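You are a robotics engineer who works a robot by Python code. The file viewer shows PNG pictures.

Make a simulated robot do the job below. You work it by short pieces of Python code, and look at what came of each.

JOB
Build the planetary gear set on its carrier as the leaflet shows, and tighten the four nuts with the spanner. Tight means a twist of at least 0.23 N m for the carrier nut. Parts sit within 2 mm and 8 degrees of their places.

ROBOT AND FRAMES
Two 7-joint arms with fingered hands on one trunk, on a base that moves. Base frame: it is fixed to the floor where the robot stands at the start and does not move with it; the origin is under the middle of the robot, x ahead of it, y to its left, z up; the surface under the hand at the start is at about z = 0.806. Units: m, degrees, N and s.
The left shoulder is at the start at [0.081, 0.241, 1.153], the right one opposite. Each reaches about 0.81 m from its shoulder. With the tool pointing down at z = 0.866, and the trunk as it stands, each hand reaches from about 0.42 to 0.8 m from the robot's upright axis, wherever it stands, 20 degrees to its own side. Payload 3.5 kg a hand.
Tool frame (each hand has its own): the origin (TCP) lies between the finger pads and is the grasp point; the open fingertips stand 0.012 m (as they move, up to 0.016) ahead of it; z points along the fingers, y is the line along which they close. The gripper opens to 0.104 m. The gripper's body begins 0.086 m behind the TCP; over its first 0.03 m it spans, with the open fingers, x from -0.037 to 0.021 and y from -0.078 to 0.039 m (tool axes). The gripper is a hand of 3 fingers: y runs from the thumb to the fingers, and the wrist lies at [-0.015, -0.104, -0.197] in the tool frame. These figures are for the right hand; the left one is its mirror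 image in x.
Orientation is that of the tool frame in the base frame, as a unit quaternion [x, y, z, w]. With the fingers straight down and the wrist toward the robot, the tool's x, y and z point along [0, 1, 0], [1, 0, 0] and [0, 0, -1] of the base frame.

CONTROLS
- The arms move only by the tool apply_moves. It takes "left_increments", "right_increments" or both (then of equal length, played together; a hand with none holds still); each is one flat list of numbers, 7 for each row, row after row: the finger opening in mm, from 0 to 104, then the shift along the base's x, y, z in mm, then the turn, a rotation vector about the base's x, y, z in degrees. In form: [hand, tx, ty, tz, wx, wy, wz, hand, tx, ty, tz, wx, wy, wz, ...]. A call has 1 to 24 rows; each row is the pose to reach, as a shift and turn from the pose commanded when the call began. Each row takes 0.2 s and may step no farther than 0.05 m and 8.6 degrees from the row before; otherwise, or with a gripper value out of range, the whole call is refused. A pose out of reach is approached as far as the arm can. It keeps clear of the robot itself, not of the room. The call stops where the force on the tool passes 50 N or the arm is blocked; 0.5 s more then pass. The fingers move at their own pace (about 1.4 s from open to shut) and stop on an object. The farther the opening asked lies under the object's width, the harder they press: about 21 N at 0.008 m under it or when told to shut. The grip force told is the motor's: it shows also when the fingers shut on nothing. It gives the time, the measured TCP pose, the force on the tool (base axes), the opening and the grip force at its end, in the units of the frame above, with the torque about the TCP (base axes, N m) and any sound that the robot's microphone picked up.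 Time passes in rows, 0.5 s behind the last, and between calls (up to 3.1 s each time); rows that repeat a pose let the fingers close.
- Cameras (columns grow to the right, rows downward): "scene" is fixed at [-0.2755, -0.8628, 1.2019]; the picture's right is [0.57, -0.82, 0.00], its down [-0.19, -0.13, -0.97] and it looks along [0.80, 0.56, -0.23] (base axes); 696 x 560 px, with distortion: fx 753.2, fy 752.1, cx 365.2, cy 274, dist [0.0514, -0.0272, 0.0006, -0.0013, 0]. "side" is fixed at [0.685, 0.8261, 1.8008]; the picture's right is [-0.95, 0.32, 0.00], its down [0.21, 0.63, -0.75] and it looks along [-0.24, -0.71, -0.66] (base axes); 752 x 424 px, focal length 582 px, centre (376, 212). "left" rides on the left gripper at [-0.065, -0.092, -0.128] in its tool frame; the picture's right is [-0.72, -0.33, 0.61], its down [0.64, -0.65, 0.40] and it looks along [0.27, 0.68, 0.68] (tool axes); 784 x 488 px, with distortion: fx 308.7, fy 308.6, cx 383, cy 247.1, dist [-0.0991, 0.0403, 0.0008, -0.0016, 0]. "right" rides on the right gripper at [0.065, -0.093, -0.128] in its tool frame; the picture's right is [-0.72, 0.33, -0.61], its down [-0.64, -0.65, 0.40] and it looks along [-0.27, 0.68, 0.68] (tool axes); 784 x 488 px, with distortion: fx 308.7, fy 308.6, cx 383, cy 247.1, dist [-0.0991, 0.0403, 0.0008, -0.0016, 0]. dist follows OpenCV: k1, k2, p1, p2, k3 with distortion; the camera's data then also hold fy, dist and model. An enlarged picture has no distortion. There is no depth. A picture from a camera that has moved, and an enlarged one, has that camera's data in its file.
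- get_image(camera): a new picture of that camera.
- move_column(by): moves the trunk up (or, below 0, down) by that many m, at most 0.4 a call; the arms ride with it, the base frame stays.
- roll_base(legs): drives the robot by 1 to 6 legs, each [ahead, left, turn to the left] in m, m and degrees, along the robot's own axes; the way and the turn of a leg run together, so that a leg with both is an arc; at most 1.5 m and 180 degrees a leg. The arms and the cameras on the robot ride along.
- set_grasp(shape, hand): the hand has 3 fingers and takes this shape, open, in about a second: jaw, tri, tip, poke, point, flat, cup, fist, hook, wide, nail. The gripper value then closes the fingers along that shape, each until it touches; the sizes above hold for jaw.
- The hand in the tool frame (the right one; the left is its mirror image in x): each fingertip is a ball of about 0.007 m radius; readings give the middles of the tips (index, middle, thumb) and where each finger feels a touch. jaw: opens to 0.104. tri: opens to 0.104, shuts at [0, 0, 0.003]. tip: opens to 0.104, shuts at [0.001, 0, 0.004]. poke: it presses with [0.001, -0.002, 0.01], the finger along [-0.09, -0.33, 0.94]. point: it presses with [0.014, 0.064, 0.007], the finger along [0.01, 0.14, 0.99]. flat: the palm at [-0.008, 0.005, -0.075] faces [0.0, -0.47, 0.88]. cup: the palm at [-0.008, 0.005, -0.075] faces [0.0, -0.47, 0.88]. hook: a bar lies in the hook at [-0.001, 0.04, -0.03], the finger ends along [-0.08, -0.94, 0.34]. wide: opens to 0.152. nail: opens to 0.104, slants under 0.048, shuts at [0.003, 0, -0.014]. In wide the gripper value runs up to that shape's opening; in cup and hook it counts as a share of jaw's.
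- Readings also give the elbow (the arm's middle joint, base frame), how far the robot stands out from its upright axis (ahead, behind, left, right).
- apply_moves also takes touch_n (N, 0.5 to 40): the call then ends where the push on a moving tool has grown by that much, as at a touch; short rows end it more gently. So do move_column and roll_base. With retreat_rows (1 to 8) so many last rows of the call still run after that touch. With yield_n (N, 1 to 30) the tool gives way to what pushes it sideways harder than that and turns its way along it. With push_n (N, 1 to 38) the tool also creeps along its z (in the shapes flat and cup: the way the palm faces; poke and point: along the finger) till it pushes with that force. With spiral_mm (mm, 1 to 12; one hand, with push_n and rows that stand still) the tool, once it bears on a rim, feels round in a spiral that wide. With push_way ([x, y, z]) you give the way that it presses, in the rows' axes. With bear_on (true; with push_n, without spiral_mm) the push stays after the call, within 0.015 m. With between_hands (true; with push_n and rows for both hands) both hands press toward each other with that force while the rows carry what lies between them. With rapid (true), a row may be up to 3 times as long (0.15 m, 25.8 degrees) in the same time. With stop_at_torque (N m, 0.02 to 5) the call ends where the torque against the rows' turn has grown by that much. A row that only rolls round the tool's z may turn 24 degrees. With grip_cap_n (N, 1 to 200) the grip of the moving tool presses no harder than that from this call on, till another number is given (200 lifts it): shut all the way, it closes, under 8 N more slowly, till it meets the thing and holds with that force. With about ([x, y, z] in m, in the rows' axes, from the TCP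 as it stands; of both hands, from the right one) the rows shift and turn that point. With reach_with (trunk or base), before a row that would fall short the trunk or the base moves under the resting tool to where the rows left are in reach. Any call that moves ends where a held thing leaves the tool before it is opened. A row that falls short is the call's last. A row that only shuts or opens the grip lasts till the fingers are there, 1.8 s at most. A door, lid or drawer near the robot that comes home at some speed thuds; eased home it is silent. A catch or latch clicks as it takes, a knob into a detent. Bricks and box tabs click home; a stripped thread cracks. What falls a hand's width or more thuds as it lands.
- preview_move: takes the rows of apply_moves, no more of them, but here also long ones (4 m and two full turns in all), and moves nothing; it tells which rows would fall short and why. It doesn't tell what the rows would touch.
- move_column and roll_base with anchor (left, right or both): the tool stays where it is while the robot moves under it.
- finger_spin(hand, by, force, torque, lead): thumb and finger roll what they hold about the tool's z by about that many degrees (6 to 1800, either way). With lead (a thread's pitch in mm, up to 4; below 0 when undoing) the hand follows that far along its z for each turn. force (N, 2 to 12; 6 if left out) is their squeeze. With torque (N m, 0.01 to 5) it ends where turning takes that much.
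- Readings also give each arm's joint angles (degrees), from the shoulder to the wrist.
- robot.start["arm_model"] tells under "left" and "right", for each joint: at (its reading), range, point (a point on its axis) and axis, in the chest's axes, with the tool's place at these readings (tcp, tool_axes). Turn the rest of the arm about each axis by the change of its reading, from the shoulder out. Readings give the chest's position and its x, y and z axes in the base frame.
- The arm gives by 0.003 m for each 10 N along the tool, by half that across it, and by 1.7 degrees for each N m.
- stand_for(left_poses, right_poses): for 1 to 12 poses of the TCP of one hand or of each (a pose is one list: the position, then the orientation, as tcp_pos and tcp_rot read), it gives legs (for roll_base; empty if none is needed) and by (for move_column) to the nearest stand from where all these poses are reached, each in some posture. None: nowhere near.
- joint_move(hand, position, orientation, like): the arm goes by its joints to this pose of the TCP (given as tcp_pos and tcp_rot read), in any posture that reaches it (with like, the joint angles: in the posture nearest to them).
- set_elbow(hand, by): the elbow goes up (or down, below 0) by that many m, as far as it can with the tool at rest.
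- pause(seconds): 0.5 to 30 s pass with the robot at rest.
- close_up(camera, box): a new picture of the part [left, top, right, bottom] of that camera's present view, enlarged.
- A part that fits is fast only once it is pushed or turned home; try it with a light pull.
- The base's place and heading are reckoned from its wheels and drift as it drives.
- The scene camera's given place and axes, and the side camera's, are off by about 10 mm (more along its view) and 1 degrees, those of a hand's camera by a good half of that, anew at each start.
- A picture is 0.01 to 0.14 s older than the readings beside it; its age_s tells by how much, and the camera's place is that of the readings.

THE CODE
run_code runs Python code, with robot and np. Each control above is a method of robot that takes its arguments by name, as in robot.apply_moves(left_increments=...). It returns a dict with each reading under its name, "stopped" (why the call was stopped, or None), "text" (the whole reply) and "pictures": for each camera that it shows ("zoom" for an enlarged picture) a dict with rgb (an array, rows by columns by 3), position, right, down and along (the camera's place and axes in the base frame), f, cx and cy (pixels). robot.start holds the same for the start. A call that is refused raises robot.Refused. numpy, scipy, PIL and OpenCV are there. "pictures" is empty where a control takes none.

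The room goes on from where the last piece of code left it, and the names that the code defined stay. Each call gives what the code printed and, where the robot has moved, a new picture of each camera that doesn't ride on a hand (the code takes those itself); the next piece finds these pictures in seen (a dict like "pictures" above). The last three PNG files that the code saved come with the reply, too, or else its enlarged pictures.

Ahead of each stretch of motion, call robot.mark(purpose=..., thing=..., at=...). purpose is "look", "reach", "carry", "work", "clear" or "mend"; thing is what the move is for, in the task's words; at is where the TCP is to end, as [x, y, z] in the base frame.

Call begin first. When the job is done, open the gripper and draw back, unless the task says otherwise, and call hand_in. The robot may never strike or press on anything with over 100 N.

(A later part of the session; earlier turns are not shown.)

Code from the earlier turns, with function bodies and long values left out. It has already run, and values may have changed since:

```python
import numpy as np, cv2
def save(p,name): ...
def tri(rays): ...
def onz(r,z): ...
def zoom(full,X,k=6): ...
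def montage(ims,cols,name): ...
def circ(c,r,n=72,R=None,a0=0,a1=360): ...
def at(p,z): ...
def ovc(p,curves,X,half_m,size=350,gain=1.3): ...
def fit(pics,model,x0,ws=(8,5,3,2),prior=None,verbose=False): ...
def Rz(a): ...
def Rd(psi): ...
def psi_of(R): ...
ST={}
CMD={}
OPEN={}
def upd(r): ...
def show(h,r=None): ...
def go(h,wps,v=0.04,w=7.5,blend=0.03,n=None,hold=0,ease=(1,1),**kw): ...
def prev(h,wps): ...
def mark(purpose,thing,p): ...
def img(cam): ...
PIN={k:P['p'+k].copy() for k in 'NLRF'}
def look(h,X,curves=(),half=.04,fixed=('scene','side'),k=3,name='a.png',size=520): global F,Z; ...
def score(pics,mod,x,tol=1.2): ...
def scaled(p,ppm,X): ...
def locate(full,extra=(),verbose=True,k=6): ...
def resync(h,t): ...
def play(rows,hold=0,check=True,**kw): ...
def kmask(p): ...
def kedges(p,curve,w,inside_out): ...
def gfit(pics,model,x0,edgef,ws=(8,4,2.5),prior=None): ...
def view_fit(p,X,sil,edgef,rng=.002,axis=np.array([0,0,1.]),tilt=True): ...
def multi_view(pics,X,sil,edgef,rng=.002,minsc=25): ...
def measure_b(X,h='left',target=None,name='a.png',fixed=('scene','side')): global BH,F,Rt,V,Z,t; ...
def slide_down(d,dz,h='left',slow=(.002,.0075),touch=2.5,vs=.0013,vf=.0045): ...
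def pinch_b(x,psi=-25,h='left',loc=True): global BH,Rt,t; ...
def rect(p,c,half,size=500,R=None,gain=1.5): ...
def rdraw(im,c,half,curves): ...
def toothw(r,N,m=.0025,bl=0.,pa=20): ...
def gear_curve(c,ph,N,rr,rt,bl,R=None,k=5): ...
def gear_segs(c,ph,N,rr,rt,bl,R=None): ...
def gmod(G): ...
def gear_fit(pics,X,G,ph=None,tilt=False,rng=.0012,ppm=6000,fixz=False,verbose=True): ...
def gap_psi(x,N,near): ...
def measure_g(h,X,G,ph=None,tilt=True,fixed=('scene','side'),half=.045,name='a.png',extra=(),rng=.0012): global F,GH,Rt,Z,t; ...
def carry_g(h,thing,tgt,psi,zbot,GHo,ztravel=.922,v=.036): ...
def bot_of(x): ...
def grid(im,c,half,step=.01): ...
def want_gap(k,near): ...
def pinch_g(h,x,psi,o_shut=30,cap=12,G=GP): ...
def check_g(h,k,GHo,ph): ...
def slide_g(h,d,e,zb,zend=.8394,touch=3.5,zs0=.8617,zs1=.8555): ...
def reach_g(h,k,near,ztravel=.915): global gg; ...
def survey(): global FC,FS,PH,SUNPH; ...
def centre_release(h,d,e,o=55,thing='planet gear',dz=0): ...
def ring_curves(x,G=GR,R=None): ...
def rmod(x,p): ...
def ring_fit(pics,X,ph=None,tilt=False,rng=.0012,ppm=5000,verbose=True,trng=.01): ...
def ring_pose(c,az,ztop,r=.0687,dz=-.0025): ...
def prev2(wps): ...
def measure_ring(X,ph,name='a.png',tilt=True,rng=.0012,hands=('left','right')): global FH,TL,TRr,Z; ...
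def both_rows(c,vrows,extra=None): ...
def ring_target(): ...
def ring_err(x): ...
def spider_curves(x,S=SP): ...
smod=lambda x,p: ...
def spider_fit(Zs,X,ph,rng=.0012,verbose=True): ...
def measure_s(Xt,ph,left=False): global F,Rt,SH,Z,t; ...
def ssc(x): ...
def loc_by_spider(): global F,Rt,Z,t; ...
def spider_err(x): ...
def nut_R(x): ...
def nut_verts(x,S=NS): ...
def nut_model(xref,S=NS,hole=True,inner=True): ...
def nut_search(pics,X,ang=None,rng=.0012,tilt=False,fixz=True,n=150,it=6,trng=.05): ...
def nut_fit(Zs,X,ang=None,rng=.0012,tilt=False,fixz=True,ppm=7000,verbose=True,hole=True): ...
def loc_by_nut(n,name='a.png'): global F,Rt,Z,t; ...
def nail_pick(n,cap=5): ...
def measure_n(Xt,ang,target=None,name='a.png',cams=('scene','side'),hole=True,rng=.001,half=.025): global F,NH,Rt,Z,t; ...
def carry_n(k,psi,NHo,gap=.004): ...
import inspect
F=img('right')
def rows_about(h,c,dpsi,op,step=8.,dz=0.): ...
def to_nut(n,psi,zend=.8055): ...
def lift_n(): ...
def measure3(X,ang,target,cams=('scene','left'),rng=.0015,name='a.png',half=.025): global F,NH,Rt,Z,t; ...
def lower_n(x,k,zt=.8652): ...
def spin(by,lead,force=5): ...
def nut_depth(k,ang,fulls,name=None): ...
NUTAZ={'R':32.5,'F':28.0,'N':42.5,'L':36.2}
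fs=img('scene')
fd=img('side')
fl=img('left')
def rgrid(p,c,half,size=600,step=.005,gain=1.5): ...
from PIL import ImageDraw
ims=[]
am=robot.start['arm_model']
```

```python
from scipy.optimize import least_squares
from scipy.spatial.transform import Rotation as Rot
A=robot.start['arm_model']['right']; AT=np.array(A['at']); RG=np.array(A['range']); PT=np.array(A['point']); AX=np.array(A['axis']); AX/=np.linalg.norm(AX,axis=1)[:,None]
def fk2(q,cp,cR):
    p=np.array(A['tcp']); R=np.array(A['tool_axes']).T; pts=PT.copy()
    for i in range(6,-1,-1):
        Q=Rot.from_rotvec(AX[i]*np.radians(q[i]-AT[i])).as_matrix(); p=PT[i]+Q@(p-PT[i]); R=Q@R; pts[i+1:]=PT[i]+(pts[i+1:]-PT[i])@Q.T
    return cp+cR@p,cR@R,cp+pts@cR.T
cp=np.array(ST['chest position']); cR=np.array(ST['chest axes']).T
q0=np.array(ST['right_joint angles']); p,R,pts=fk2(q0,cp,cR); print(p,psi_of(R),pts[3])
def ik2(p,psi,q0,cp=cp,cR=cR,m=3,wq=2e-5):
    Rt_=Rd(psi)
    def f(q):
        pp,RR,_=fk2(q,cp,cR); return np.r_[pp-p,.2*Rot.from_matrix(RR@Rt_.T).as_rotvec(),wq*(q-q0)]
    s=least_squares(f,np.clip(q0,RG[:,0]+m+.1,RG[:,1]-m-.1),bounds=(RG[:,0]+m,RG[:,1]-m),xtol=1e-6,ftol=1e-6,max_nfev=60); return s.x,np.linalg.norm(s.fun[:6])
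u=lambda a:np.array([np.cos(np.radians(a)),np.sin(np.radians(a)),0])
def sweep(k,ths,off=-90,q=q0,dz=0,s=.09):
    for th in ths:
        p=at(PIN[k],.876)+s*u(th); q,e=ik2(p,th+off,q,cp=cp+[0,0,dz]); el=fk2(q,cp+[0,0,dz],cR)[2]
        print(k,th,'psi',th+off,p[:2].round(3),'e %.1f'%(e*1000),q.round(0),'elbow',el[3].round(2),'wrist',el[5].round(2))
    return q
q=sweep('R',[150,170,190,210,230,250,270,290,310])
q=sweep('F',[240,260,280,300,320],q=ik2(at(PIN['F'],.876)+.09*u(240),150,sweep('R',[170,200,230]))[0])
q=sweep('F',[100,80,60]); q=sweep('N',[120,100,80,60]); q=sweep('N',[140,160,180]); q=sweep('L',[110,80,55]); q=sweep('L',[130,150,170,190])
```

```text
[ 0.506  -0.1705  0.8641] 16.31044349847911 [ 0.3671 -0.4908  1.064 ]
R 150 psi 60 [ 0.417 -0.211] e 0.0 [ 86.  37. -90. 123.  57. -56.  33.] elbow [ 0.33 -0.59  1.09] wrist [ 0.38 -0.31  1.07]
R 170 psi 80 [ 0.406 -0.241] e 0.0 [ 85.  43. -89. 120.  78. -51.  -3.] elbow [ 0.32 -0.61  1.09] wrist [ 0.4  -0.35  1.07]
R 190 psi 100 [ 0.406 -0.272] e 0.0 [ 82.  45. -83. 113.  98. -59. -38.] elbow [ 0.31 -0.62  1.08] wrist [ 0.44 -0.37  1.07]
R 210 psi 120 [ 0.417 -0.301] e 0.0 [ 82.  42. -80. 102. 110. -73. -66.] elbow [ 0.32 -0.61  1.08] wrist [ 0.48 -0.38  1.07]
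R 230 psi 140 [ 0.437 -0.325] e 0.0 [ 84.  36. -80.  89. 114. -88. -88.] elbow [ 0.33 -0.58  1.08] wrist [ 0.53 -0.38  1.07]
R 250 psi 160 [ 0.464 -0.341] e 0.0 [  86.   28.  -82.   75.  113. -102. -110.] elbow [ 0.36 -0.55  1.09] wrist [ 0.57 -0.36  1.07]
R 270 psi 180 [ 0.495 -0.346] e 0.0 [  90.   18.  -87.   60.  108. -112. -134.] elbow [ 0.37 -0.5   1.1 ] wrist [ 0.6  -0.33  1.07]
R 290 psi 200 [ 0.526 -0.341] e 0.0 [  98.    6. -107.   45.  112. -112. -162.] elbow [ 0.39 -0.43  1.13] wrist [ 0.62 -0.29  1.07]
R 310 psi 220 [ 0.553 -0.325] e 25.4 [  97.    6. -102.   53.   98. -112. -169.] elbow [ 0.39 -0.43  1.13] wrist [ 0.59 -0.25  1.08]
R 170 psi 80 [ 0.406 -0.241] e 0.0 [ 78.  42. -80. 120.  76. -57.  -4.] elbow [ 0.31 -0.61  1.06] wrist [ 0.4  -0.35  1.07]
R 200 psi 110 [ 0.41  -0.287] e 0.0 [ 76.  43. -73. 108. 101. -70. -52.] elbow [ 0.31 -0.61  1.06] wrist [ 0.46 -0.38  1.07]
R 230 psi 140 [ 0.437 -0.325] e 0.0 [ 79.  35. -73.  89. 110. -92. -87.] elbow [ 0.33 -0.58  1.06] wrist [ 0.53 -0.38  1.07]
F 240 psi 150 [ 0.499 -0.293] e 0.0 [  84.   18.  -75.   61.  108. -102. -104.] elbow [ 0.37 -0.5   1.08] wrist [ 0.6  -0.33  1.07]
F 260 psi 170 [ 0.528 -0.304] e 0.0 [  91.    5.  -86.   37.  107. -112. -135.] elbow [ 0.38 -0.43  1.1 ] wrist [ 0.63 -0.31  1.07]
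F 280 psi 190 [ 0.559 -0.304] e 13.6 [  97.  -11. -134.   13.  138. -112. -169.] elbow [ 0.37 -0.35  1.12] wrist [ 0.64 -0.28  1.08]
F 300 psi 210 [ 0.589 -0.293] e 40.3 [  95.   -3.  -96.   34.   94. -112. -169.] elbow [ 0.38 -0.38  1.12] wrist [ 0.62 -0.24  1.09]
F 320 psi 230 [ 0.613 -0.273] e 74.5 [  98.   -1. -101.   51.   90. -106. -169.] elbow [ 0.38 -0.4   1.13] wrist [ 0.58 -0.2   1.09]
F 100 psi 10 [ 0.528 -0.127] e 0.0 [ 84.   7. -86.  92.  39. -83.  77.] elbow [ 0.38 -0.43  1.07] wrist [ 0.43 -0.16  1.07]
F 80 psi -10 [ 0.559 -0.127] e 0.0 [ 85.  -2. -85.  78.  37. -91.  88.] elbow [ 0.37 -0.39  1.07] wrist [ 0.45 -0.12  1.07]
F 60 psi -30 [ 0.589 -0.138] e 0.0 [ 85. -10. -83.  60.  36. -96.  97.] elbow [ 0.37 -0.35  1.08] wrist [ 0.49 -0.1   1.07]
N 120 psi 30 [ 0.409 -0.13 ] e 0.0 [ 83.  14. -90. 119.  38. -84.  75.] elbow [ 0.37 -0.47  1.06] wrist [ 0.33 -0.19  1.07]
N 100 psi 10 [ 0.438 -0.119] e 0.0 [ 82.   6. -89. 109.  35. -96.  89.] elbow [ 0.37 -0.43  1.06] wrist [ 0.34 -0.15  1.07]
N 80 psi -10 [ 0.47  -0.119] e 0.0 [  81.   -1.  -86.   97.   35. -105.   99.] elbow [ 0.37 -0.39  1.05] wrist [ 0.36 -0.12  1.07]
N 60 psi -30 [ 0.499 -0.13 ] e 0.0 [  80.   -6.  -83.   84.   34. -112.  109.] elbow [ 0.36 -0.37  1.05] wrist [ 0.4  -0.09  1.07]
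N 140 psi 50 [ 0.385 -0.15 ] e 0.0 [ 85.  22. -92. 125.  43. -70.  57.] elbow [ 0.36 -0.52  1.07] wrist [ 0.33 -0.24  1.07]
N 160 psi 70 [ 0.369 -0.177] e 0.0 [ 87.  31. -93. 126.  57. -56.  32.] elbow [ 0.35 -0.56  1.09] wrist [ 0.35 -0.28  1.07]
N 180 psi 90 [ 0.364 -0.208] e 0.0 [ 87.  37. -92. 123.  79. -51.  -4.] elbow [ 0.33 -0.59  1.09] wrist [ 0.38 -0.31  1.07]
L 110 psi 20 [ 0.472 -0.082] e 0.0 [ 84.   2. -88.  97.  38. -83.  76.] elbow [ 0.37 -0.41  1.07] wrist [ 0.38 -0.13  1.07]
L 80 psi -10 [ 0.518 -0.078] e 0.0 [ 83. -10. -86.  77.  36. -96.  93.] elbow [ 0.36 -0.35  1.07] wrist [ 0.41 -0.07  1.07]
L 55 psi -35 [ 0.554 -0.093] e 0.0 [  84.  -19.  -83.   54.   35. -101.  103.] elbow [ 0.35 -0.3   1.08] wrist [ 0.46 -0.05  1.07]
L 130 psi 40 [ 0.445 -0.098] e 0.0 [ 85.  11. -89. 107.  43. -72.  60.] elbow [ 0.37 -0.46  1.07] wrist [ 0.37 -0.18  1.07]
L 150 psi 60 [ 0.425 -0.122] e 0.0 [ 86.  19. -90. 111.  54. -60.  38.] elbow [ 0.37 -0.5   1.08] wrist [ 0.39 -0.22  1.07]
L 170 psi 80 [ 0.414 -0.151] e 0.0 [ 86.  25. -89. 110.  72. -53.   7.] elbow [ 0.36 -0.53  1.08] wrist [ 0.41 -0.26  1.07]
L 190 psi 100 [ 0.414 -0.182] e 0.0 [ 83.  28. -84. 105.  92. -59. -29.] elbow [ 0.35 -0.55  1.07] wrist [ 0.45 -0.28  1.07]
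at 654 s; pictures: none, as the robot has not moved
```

```python
G0=np.array([.6699,-.478,.817]); TH0=84.3
def w2s(P): return (np.array(P)/1000-G0[:2])@np.array([u(TH0)[:2],u(TH0+90)[:2]]).T
JAW=w2s([(675.3,-580.2),(671.8,-561.7),(663,-559.3),(654.5,-566),(657.5,-584)]); RNG=w2s((680.1,-384.8)); JC=w2s((664.05,-568.9)); print(JAW*1000,RNG*1000,JC*1000)
OUT=w2s([(677,-579.3),(680.3,-575.5),(682.3,-571),(683,-566),(682,-561),(679.3,-556),(675,-551.7),(670,-549.3),(664,-548.3),(658,-549.3),(653,-552),(648.7,-556.3),(645.8,-561.5),(644.7,-567.5),(645.8,-573.5),(649,-579),(653.5,-582.7)])
HT=.0033
def sp_R(x): return Rot.from_rotvec([x[4]*10,x[5]*10,0]).as_matrix()@Rz(x[3]*1000)
def sp_pts(x,P): return np.array(x[:3])+np.asarray(P)@sp_R(x).T
seg=lambda A_,B_,n=12:np.array(A_)+(np.array(B_)-np.array(A_))*np.linspace(.08,.92,n)[:,None]
def sp_curves(x,parts='jr'):
    z=lambda P,h:np.c_[P,np.full(len(P),h)]; out=[]
    if 'j' in parts: out+=[sp_pts(x,z(seg(JAW[i],JAW[i+1],n),HT)) for i,n in ((0,16),(1,8),(2,8),(3,16))]
    if 'o' in parts: out+=[sp_pts(x,z(OUT,HT-.0008))]
    if 'r' in parts: out+=[sp_pts(x,circ(np.r_[RNG,.0056],.0094,48))]
    if 'h' in parts: out+=[sp_pts(x,z(seg([-.05,s_*.0097],[.06,s_*.0086],30),0)) for s_ in (1,-1)]
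    return out
SP0=np.array([*G0,TH0/1000,0,0])
ims=[]
for f in (fs,fd):
    for X in ([.68,-.385,.8225],[.672,-.48,.8195],[.662,-.570,.8205]):
        z=zoom(f,np.array(X),6); ims.append(ovc(z,sp_curves(SP0,'jorh'),np.array(X),.03,size=600,gain=1.4))
montage(ims,3,'a.png')
p0=CMD['right'][0]
print(prev('right',[(at(p0,.9),16),(at(G0,.87),TH0-90),(at(G0,.8197),TH0-90)])['text'])
print(ik2(at(G0,.8197),TH0-90,q0))
```

```text
[[-101.1584  -15.5238]
 [ -83.0974  -10.2037]
 [ -81.5833   -1.2088]
 [ -89.0944    6.5837]
 [-106.7075    1.8108]] [93.7522 -0.893 ] [-91.0316  -3.2071]
every row is in reach
right fingertips at the last pose, as now bent (base frame): [[0.688, -0.471, 0.834], [0.666, -0.486, 0.869], [0.653, -0.478, 0.835]]
(array([ 80.5552,  40.702 , -83.0607,  72.392 ,  50.1066, -52.6335,  49.3234]), np.float64(1.397158473320697e-05))
at 654 s; pictures: scene, side, a.png
```

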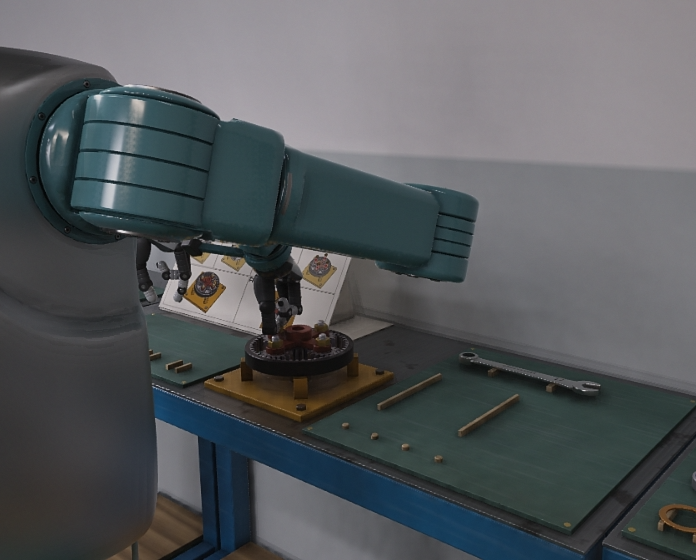

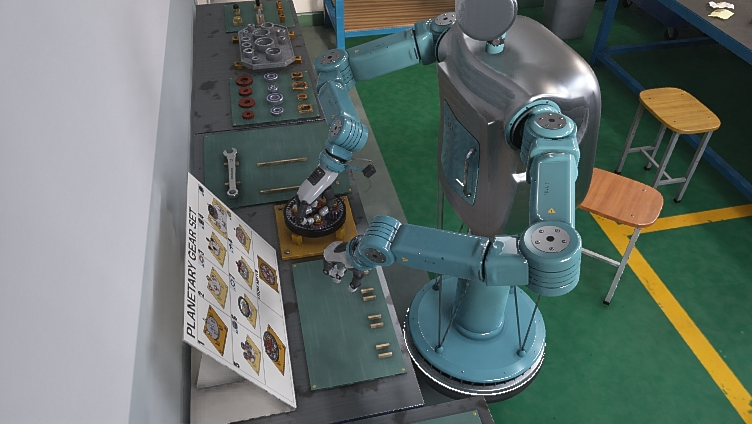

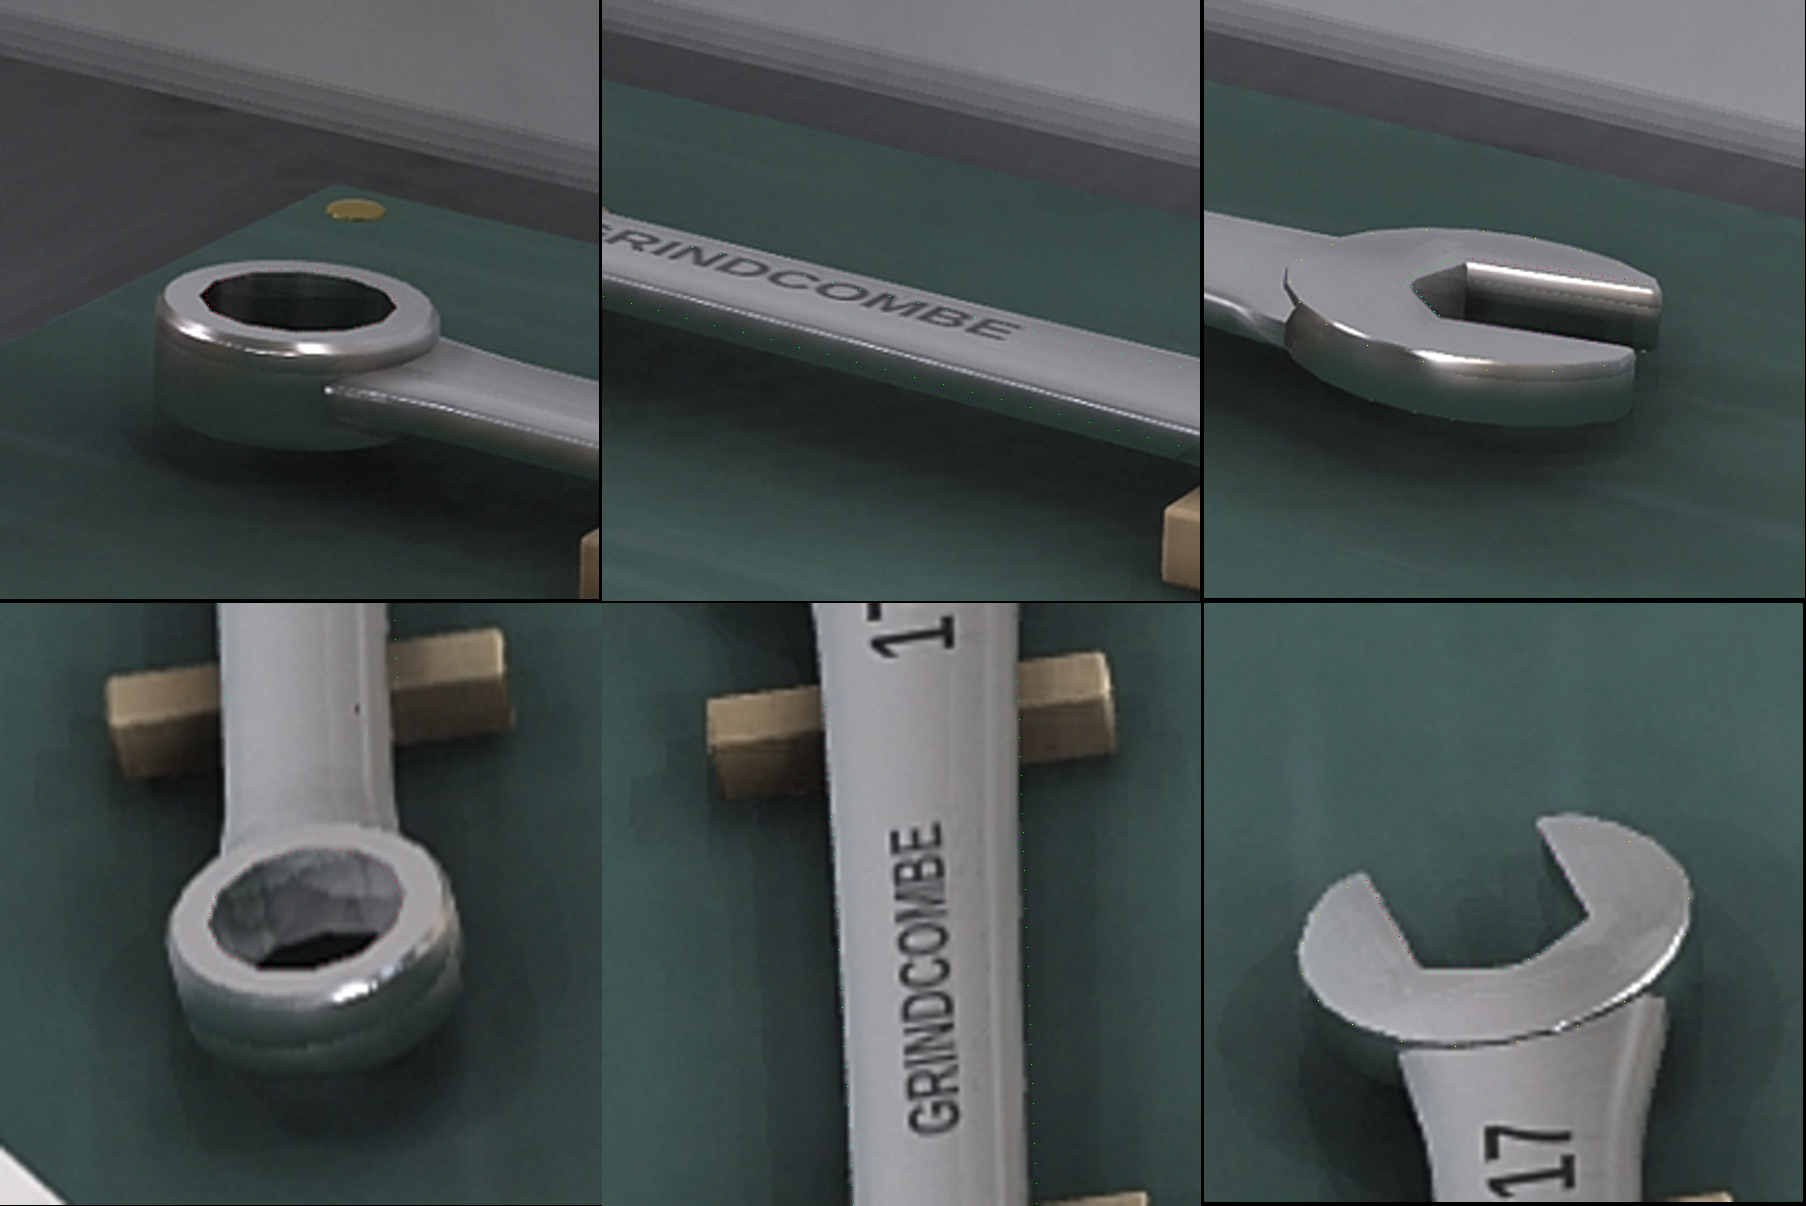

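```python
PS0=TH0-90; GG=np.array([.6702,-.478,.817])
mark('reach','spanner',at(GG,.8197))
p0=CMD['right'][0]; d=at(GG,0)-at(p0,0); d/=np.linalg.norm(d)
r=go('right',[(at(p0,.899),None,30),(at(GG,.899)-d*.06,PS0,46),(at(GG,.862),PS0,46)],v=.035,blend=.022)
r=robot.set_grasp(shape='tri',hand='right'); upd(r); OPEN['right']=104; show('right',r); print(ST['right_fingertips'])
t,Rt,tips=look('right',GG,sp_curves(SP0,'jrh'),half=.07,k=2); resync('right',t); save(F,'b.png')
```

```text
t=657.6 right tcp [ 0.6706 -0.4767  0.8621] psi -5.7 err [0.4 1.3 0.1] [0.  0.2 0. ] F [0.2, 0.4, -0.1] T [-0.04, -0.02, 0.0] open 0.0454 grip 0.2 | stopped: None
t=658.5 right tcp [ 0.6703 -0.4765  0.8621] psi -5.8 err [0.1 1.5 0.1] [-0.1  0.2 -0.1] F [-0.1, 0.2, 0.5] T [-0.02, 0.0, 0.05] open 0.0939 grip 0.1 | stopped: None
[[0.008, 0.0555, 0.004], [-0.0091, 0.0526, 0.0039], [0.0001, -0.0592, 0.0021]]
loc ['dR_fl', 'dR_fr'] maxres 0.1 stn [-1.2 -0.1 -1.1] [ 0.03  0.05 -0.05] tool [ 0.6698 -0.4772  0.863 ] minus cmd [-0.4  0.8  1. ] [0.03 0.31 0.01]
at 662 s; pictures: scene, side, a.png, b.png
```

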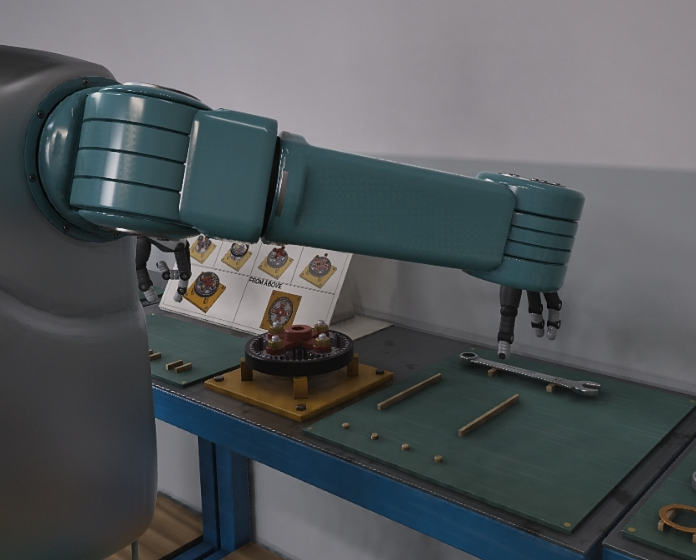

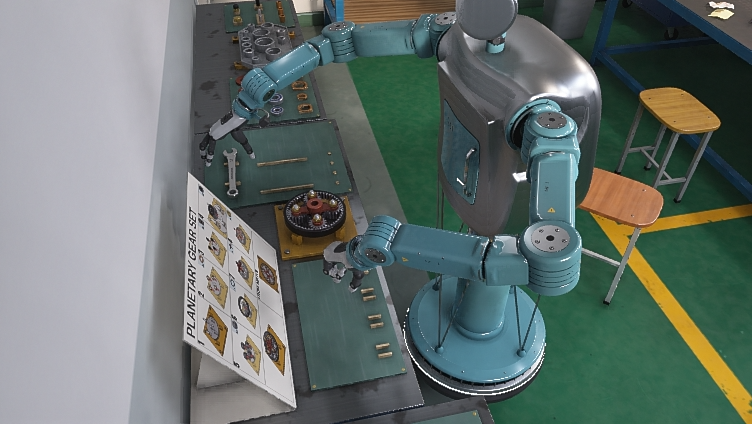

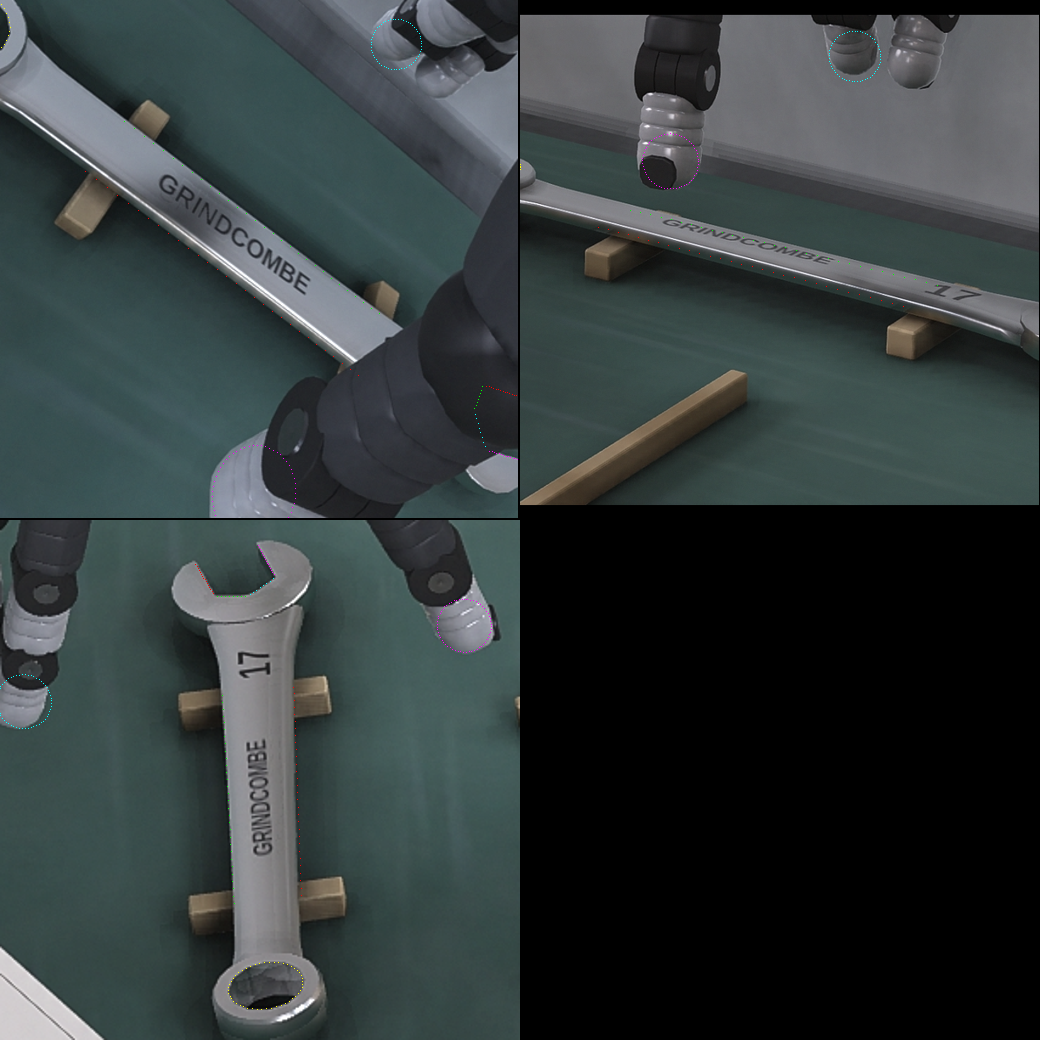

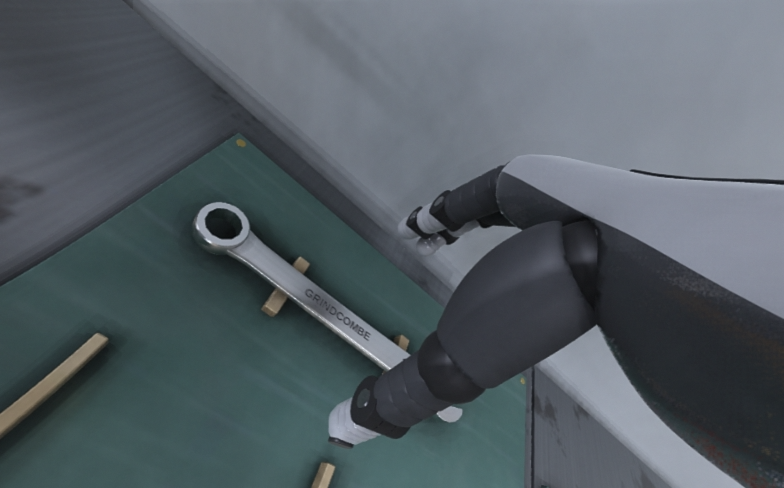

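```python
fs=img('scene'); fd=img('side'); fl=img('left'); locate(fl,verbose=False)
ims=[]
for k in 'LRFN':
    X=at(PIN[k],.872); Zs=[zoom(f,X) for f in ((fs,fd,fl) if k in 'LF' else (fs,fd))]
    if k=='L': Zs=Zs[1:]
    x,ss=nut_fit(Zs,X,NUTAZ[k],rng=.0005,hole=False); NUTAZ[k]=x[3]*1000%60; print(k,((x[:2]-PIN[k][:2])*1000).round(2))
r=go('right',[(at(GG,.8225),PS0,32)],n=7,hold=1)
t,Rt,tips=look('right',GG,sp_curves(SP0,'h'),half=.035,k=3); resync('right',t); print(tips, F['tips'], Rt.T@(GG-t))
```

```text
nut [ 0.5028 -0.1668  0.872 ] flat az 36.1  [0.79, 0.86]
L [-0.03 -0.03]
 nut [ 0.4948 -0.2563  0.8722] flat az 31.8  [0.71, 0.79]
R [-0.04  0.07]
 nut [ 0.5436 -0.2154  0.8722] flat az 27.7  [0.87, 0.79, 0.81]
F [-0.04  0.05]
 nut [ 0.4539 -0.2075  0.8723] flat az 43.6  [0.73, 0.89]
N [-0.11  0.06]
t=679.3 right tcp [ 0.6713 -0.4768  0.8223] psi -5.8 err [ 1.1  1.2 -0.2] [-0.1  0.2 -0.1] F [0.0, 0.0, 0.0] T [0.0, -0.04, 0.02] open 0.0343 grip 0.8 | stopped: None
loc ['dR_fl', 'dR_fr'] maxres 0.0 stn [ 0.6 -0.4 -0.7] [0.01 0.   0.01] tool [ 0.671  -0.4779  0.8219] minus cmd [ 0.8  0.1 -0.6] [-0.    0.22 -0.01]
[[ 0.6964 -0.4725  0.8178]
 [ 0.6936 -0.4895  0.8179]
 [ 0.6475 -0.4757  0.8189]] [[ 0.0079  0.0247  0.004 ]
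 [-0.0093  0.0236  0.0039]
 [-0.0001 -0.0236  0.003 ]] [-0.0002 -0.0008  0.0049]
at 679 s; pictures: scene, side, a.png
```

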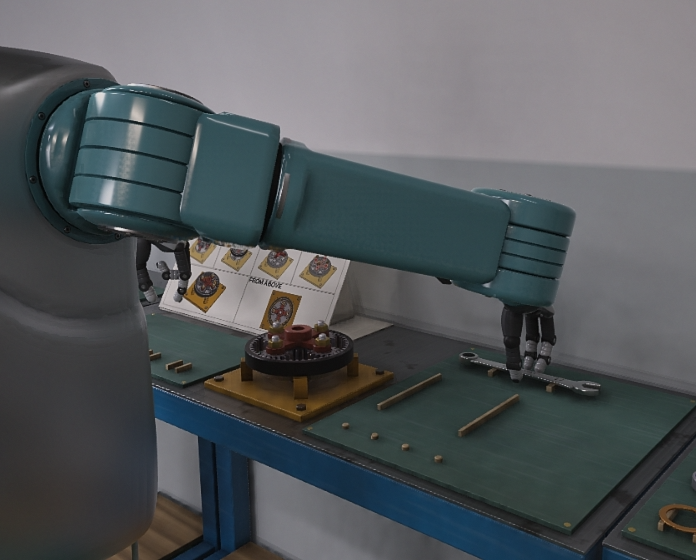

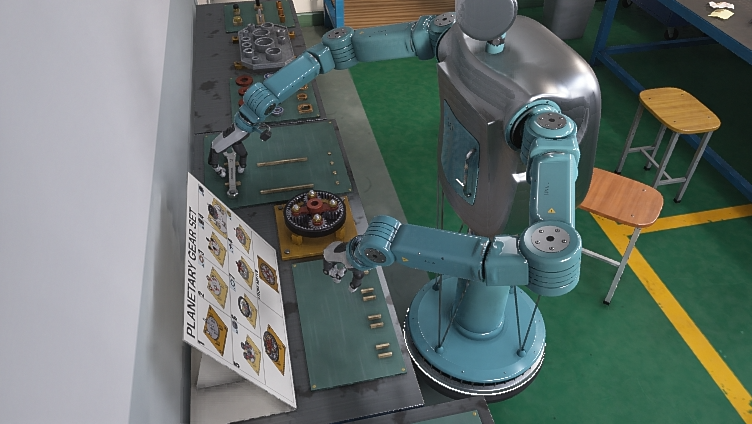

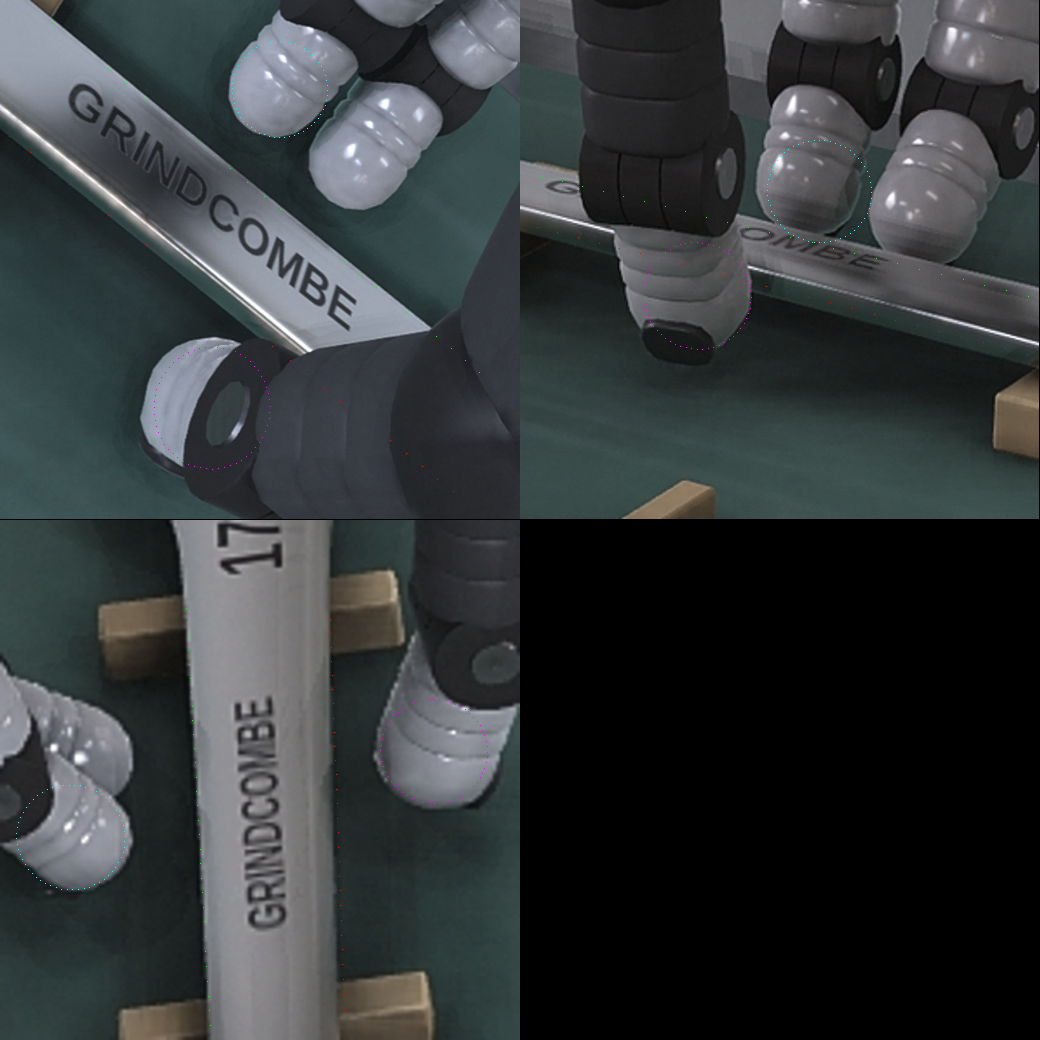

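```python
r=go('right',[(at(GG,.8198)+[-.0002,0,0],PS0,27)],n=2)
r=play({'right':np.zeros((3,7))},grip_cap_n=18); print(ST['right_fingertips'],r.get('right_touch'),r.get('right_mean force'))
t,Rt,tips=look('right',GG,sp_curves(SP0,'h'),half=.035,k=3); resync('right',t); print(tips, Rt.T@(GG-t))
```

```text
t=680.2 right tcp [ 0.6708 -0.4789  0.8207] psi -5.8 err [ 0.8 -0.9  0.9] [-0.1  0.2 -0.1] F [0.0, 0.7, 0.4] T [-0.03, 0.02, -0.04] open 0.0288 grip 0.1 | stopped: None
t=681.4 right tcp [ 0.6707 -0.4787  0.8205] psi -5.8 err [ 0.7 -0.7  0.7] [-0.1  0.2 -0.1] F [0.0, 0.6, -0.3] T [-0.01, 0.03, 0.0] open 0.0152 grip 18.3 | stopped: None
[[0.0092, 0.0132, 0.0025], [-0.0088, 0.014, 0.0025], [0.0002, -0.0142, 0.0022]] [[0.0088, 0.0093, 0.0031], [-0.0086, 0.0094, 0.0025], [-0.0007, -0.0088, 0.0036]] [0.15, -0.1, 0.0]
loc ['dR_fl', 'dR_fr'] maxres 0.1 stn [-0.2 -0.6 -0.3] [ 0.04  0.01 -0.07] tool [ 0.6702 -0.4785  0.8197] minus cmd [ 0.2 -0.5 -0.1] [-0.03  0.28 -0.03]
[[ 0.6843 -0.4707  0.8171]
 [ 0.6833 -0.4887  0.8172]
 [ 0.6561 -0.4769  0.8176]] [ 0.0005 -0.0001  0.0027]
at 681 s; pictures: scene, side, a.png
```

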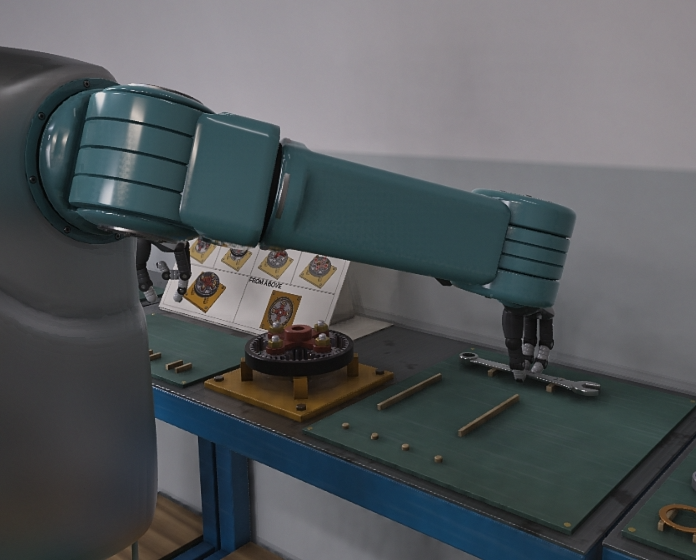

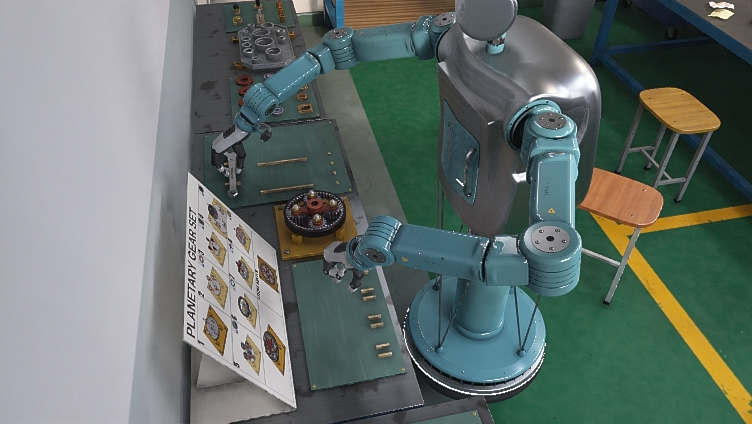

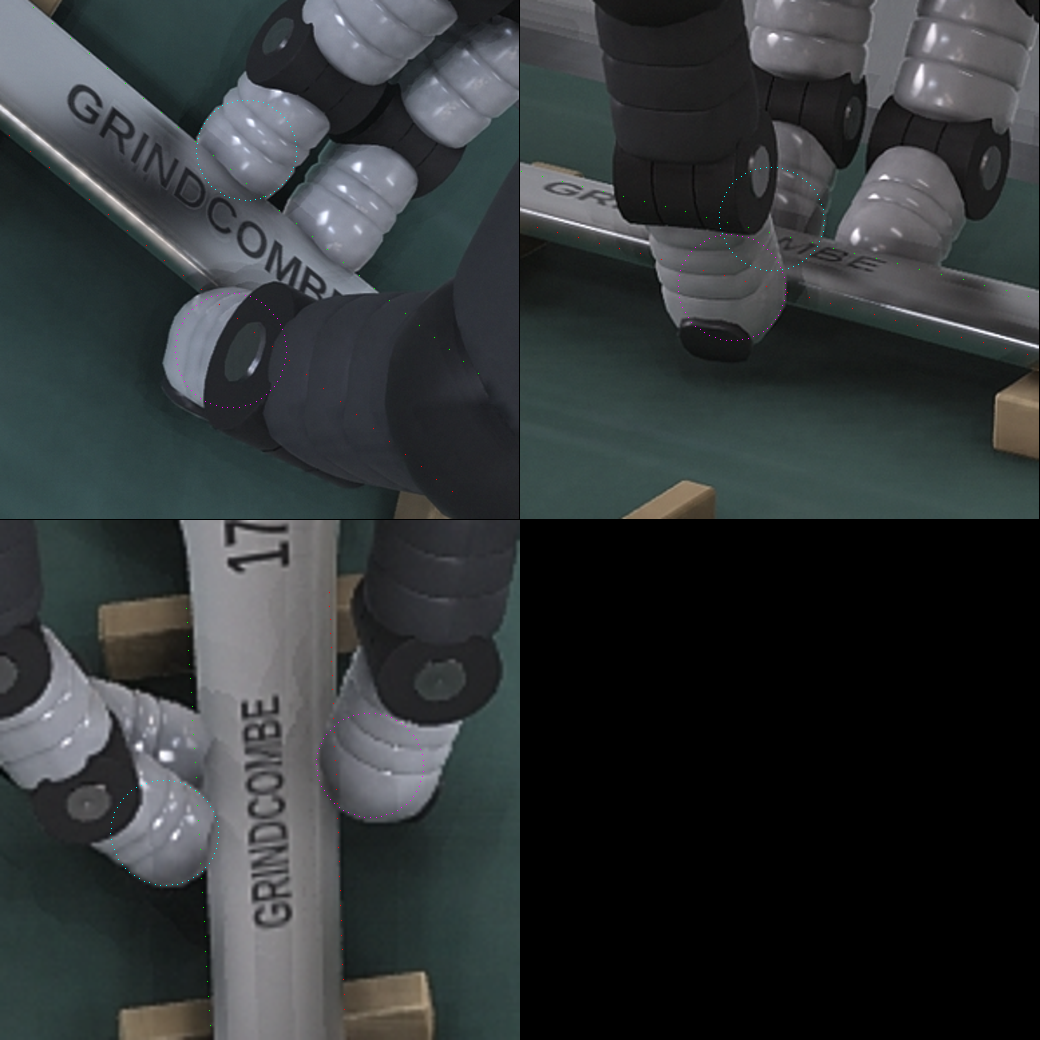

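```python
mark('carry','spanner',at(PIN['L'],.876)+.091*u(171))
r=play({'right':np.array([[0,0,0,d,0,0,0] for d in (3,8,15,15,15)],float)}); print(ST['right_fingertips'],r.get('right_touch'),r.get('right_mean force'))
def sp_fit(x0,views,ws=(7,5,3,2),name='a.png',half=.026,extra=(),pos_s=.004,tilt_s=.05):
    # views: (full picture, parts)
    pics=[]; PP={}; Zs=[]
    for f,parts in views:
        X=sp_pts(x0,[[*(RNG if parts=='r' else JC if parts[0] in 'jo' else (0,0)),.003]])[0]
        z=zoom(f,X,6 if 'st' not in f or f.get('cam') in('scene','side') else 4.5); p=scaled(z,6000,X); pics.append(p); PP[id(p)]=parts; Zs.append((z,X,parts))
    m=lambda x,p: sp_curves(x,PP[id(p)])
    x=fit(pics,m,np.array(x0,float),ws=ws,prior=lambda x:[*((x[:3]-x0[:3])/pos_s),(x[4]-x0[4])*10/tilt_s,(x[5]-x0[5])*10/tilt_s])
    ss=[round(float(score([p],m,x)),2) for p in pics]; R=sp_R(x); J=sp_pts(x,[[*JC,0]])[0]
    print(' spanner G',x[:3].round(4),'J',J.round(4),'theta %.2f'%(x[3]*1000),'pitch(ring up) %.2f roll %.2f'%(np.degrees(R[2,0]),np.degrees(R[2,1])),ss)
    montage([ovc(z,sp_curves(x,parts)+list(extra),X,half,size=520,gain=1.4) for z,X,parts in Zs],3,name); return x
F=img('right'); t,Rt=locate(F); resync('right',t); fs=img('scene'); fd=img('side'); print([k for k in fs if k!='rgb'])
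x0=SP0.copy(); x0[:3]=t+Rt@np.array([.0005,-.0008,.0027])
xs=sp_fit(x0,[(fs,'j'),(fd,'jo'),(F,'r'),(fs,'r'),(fd,'r')])
print(Rt.T@(xs[:3]-t)*1000)
```

```text
t=682.5 right tcp [ 0.6715 -0.4782  0.8342] psi -5.8 err [ 1.3  0.3 -0.5] [ 0.   0.2 -0.1] F [-0.6, 0.1, -0.9] T [0.01, 0.0, 0.01] open 0.0145 grip 18.2 | stopped: None
[[0.0075, 0.0131, 0.0026], [-0.0092, 0.0125, 0.0041], [0.0002, -0.0142, 0.0022]] [[0.0076, 0.009, 0.0035], [-0.01, 0.0096, 0.0032], [-0.0001, -0.0087, 0.003]] [0.62, -0.19, -1.66]
loc ['dR_fl', 'dR_fr'] maxres 0.1 stn [ 0.4 -0.2 -0.1] [ 0.04 -0.01 -0.03] tool [ 0.6701 -0.4789  0.8349] minus cmd [-0.2 -0.3  0.2] [ 0.    0.26 -0.02]
['position', 'right', 'down', 'along', 'f', 'cx', 'cy', 'fy', 'dist', 'model', 'age_s', 'cam']
 spanner G [ 0.6683 -0.4781  0.8337] J [ 0.6625 -0.569   0.8338] theta 84.32 pitch(ring up) -0.03 roll -0.27 [0.38, 0.32, 0.2, 0.51, 0.51]
[ 0.6132 -1.8499  1.1826]
at 683 s; pictures: scene, side, a.png
```

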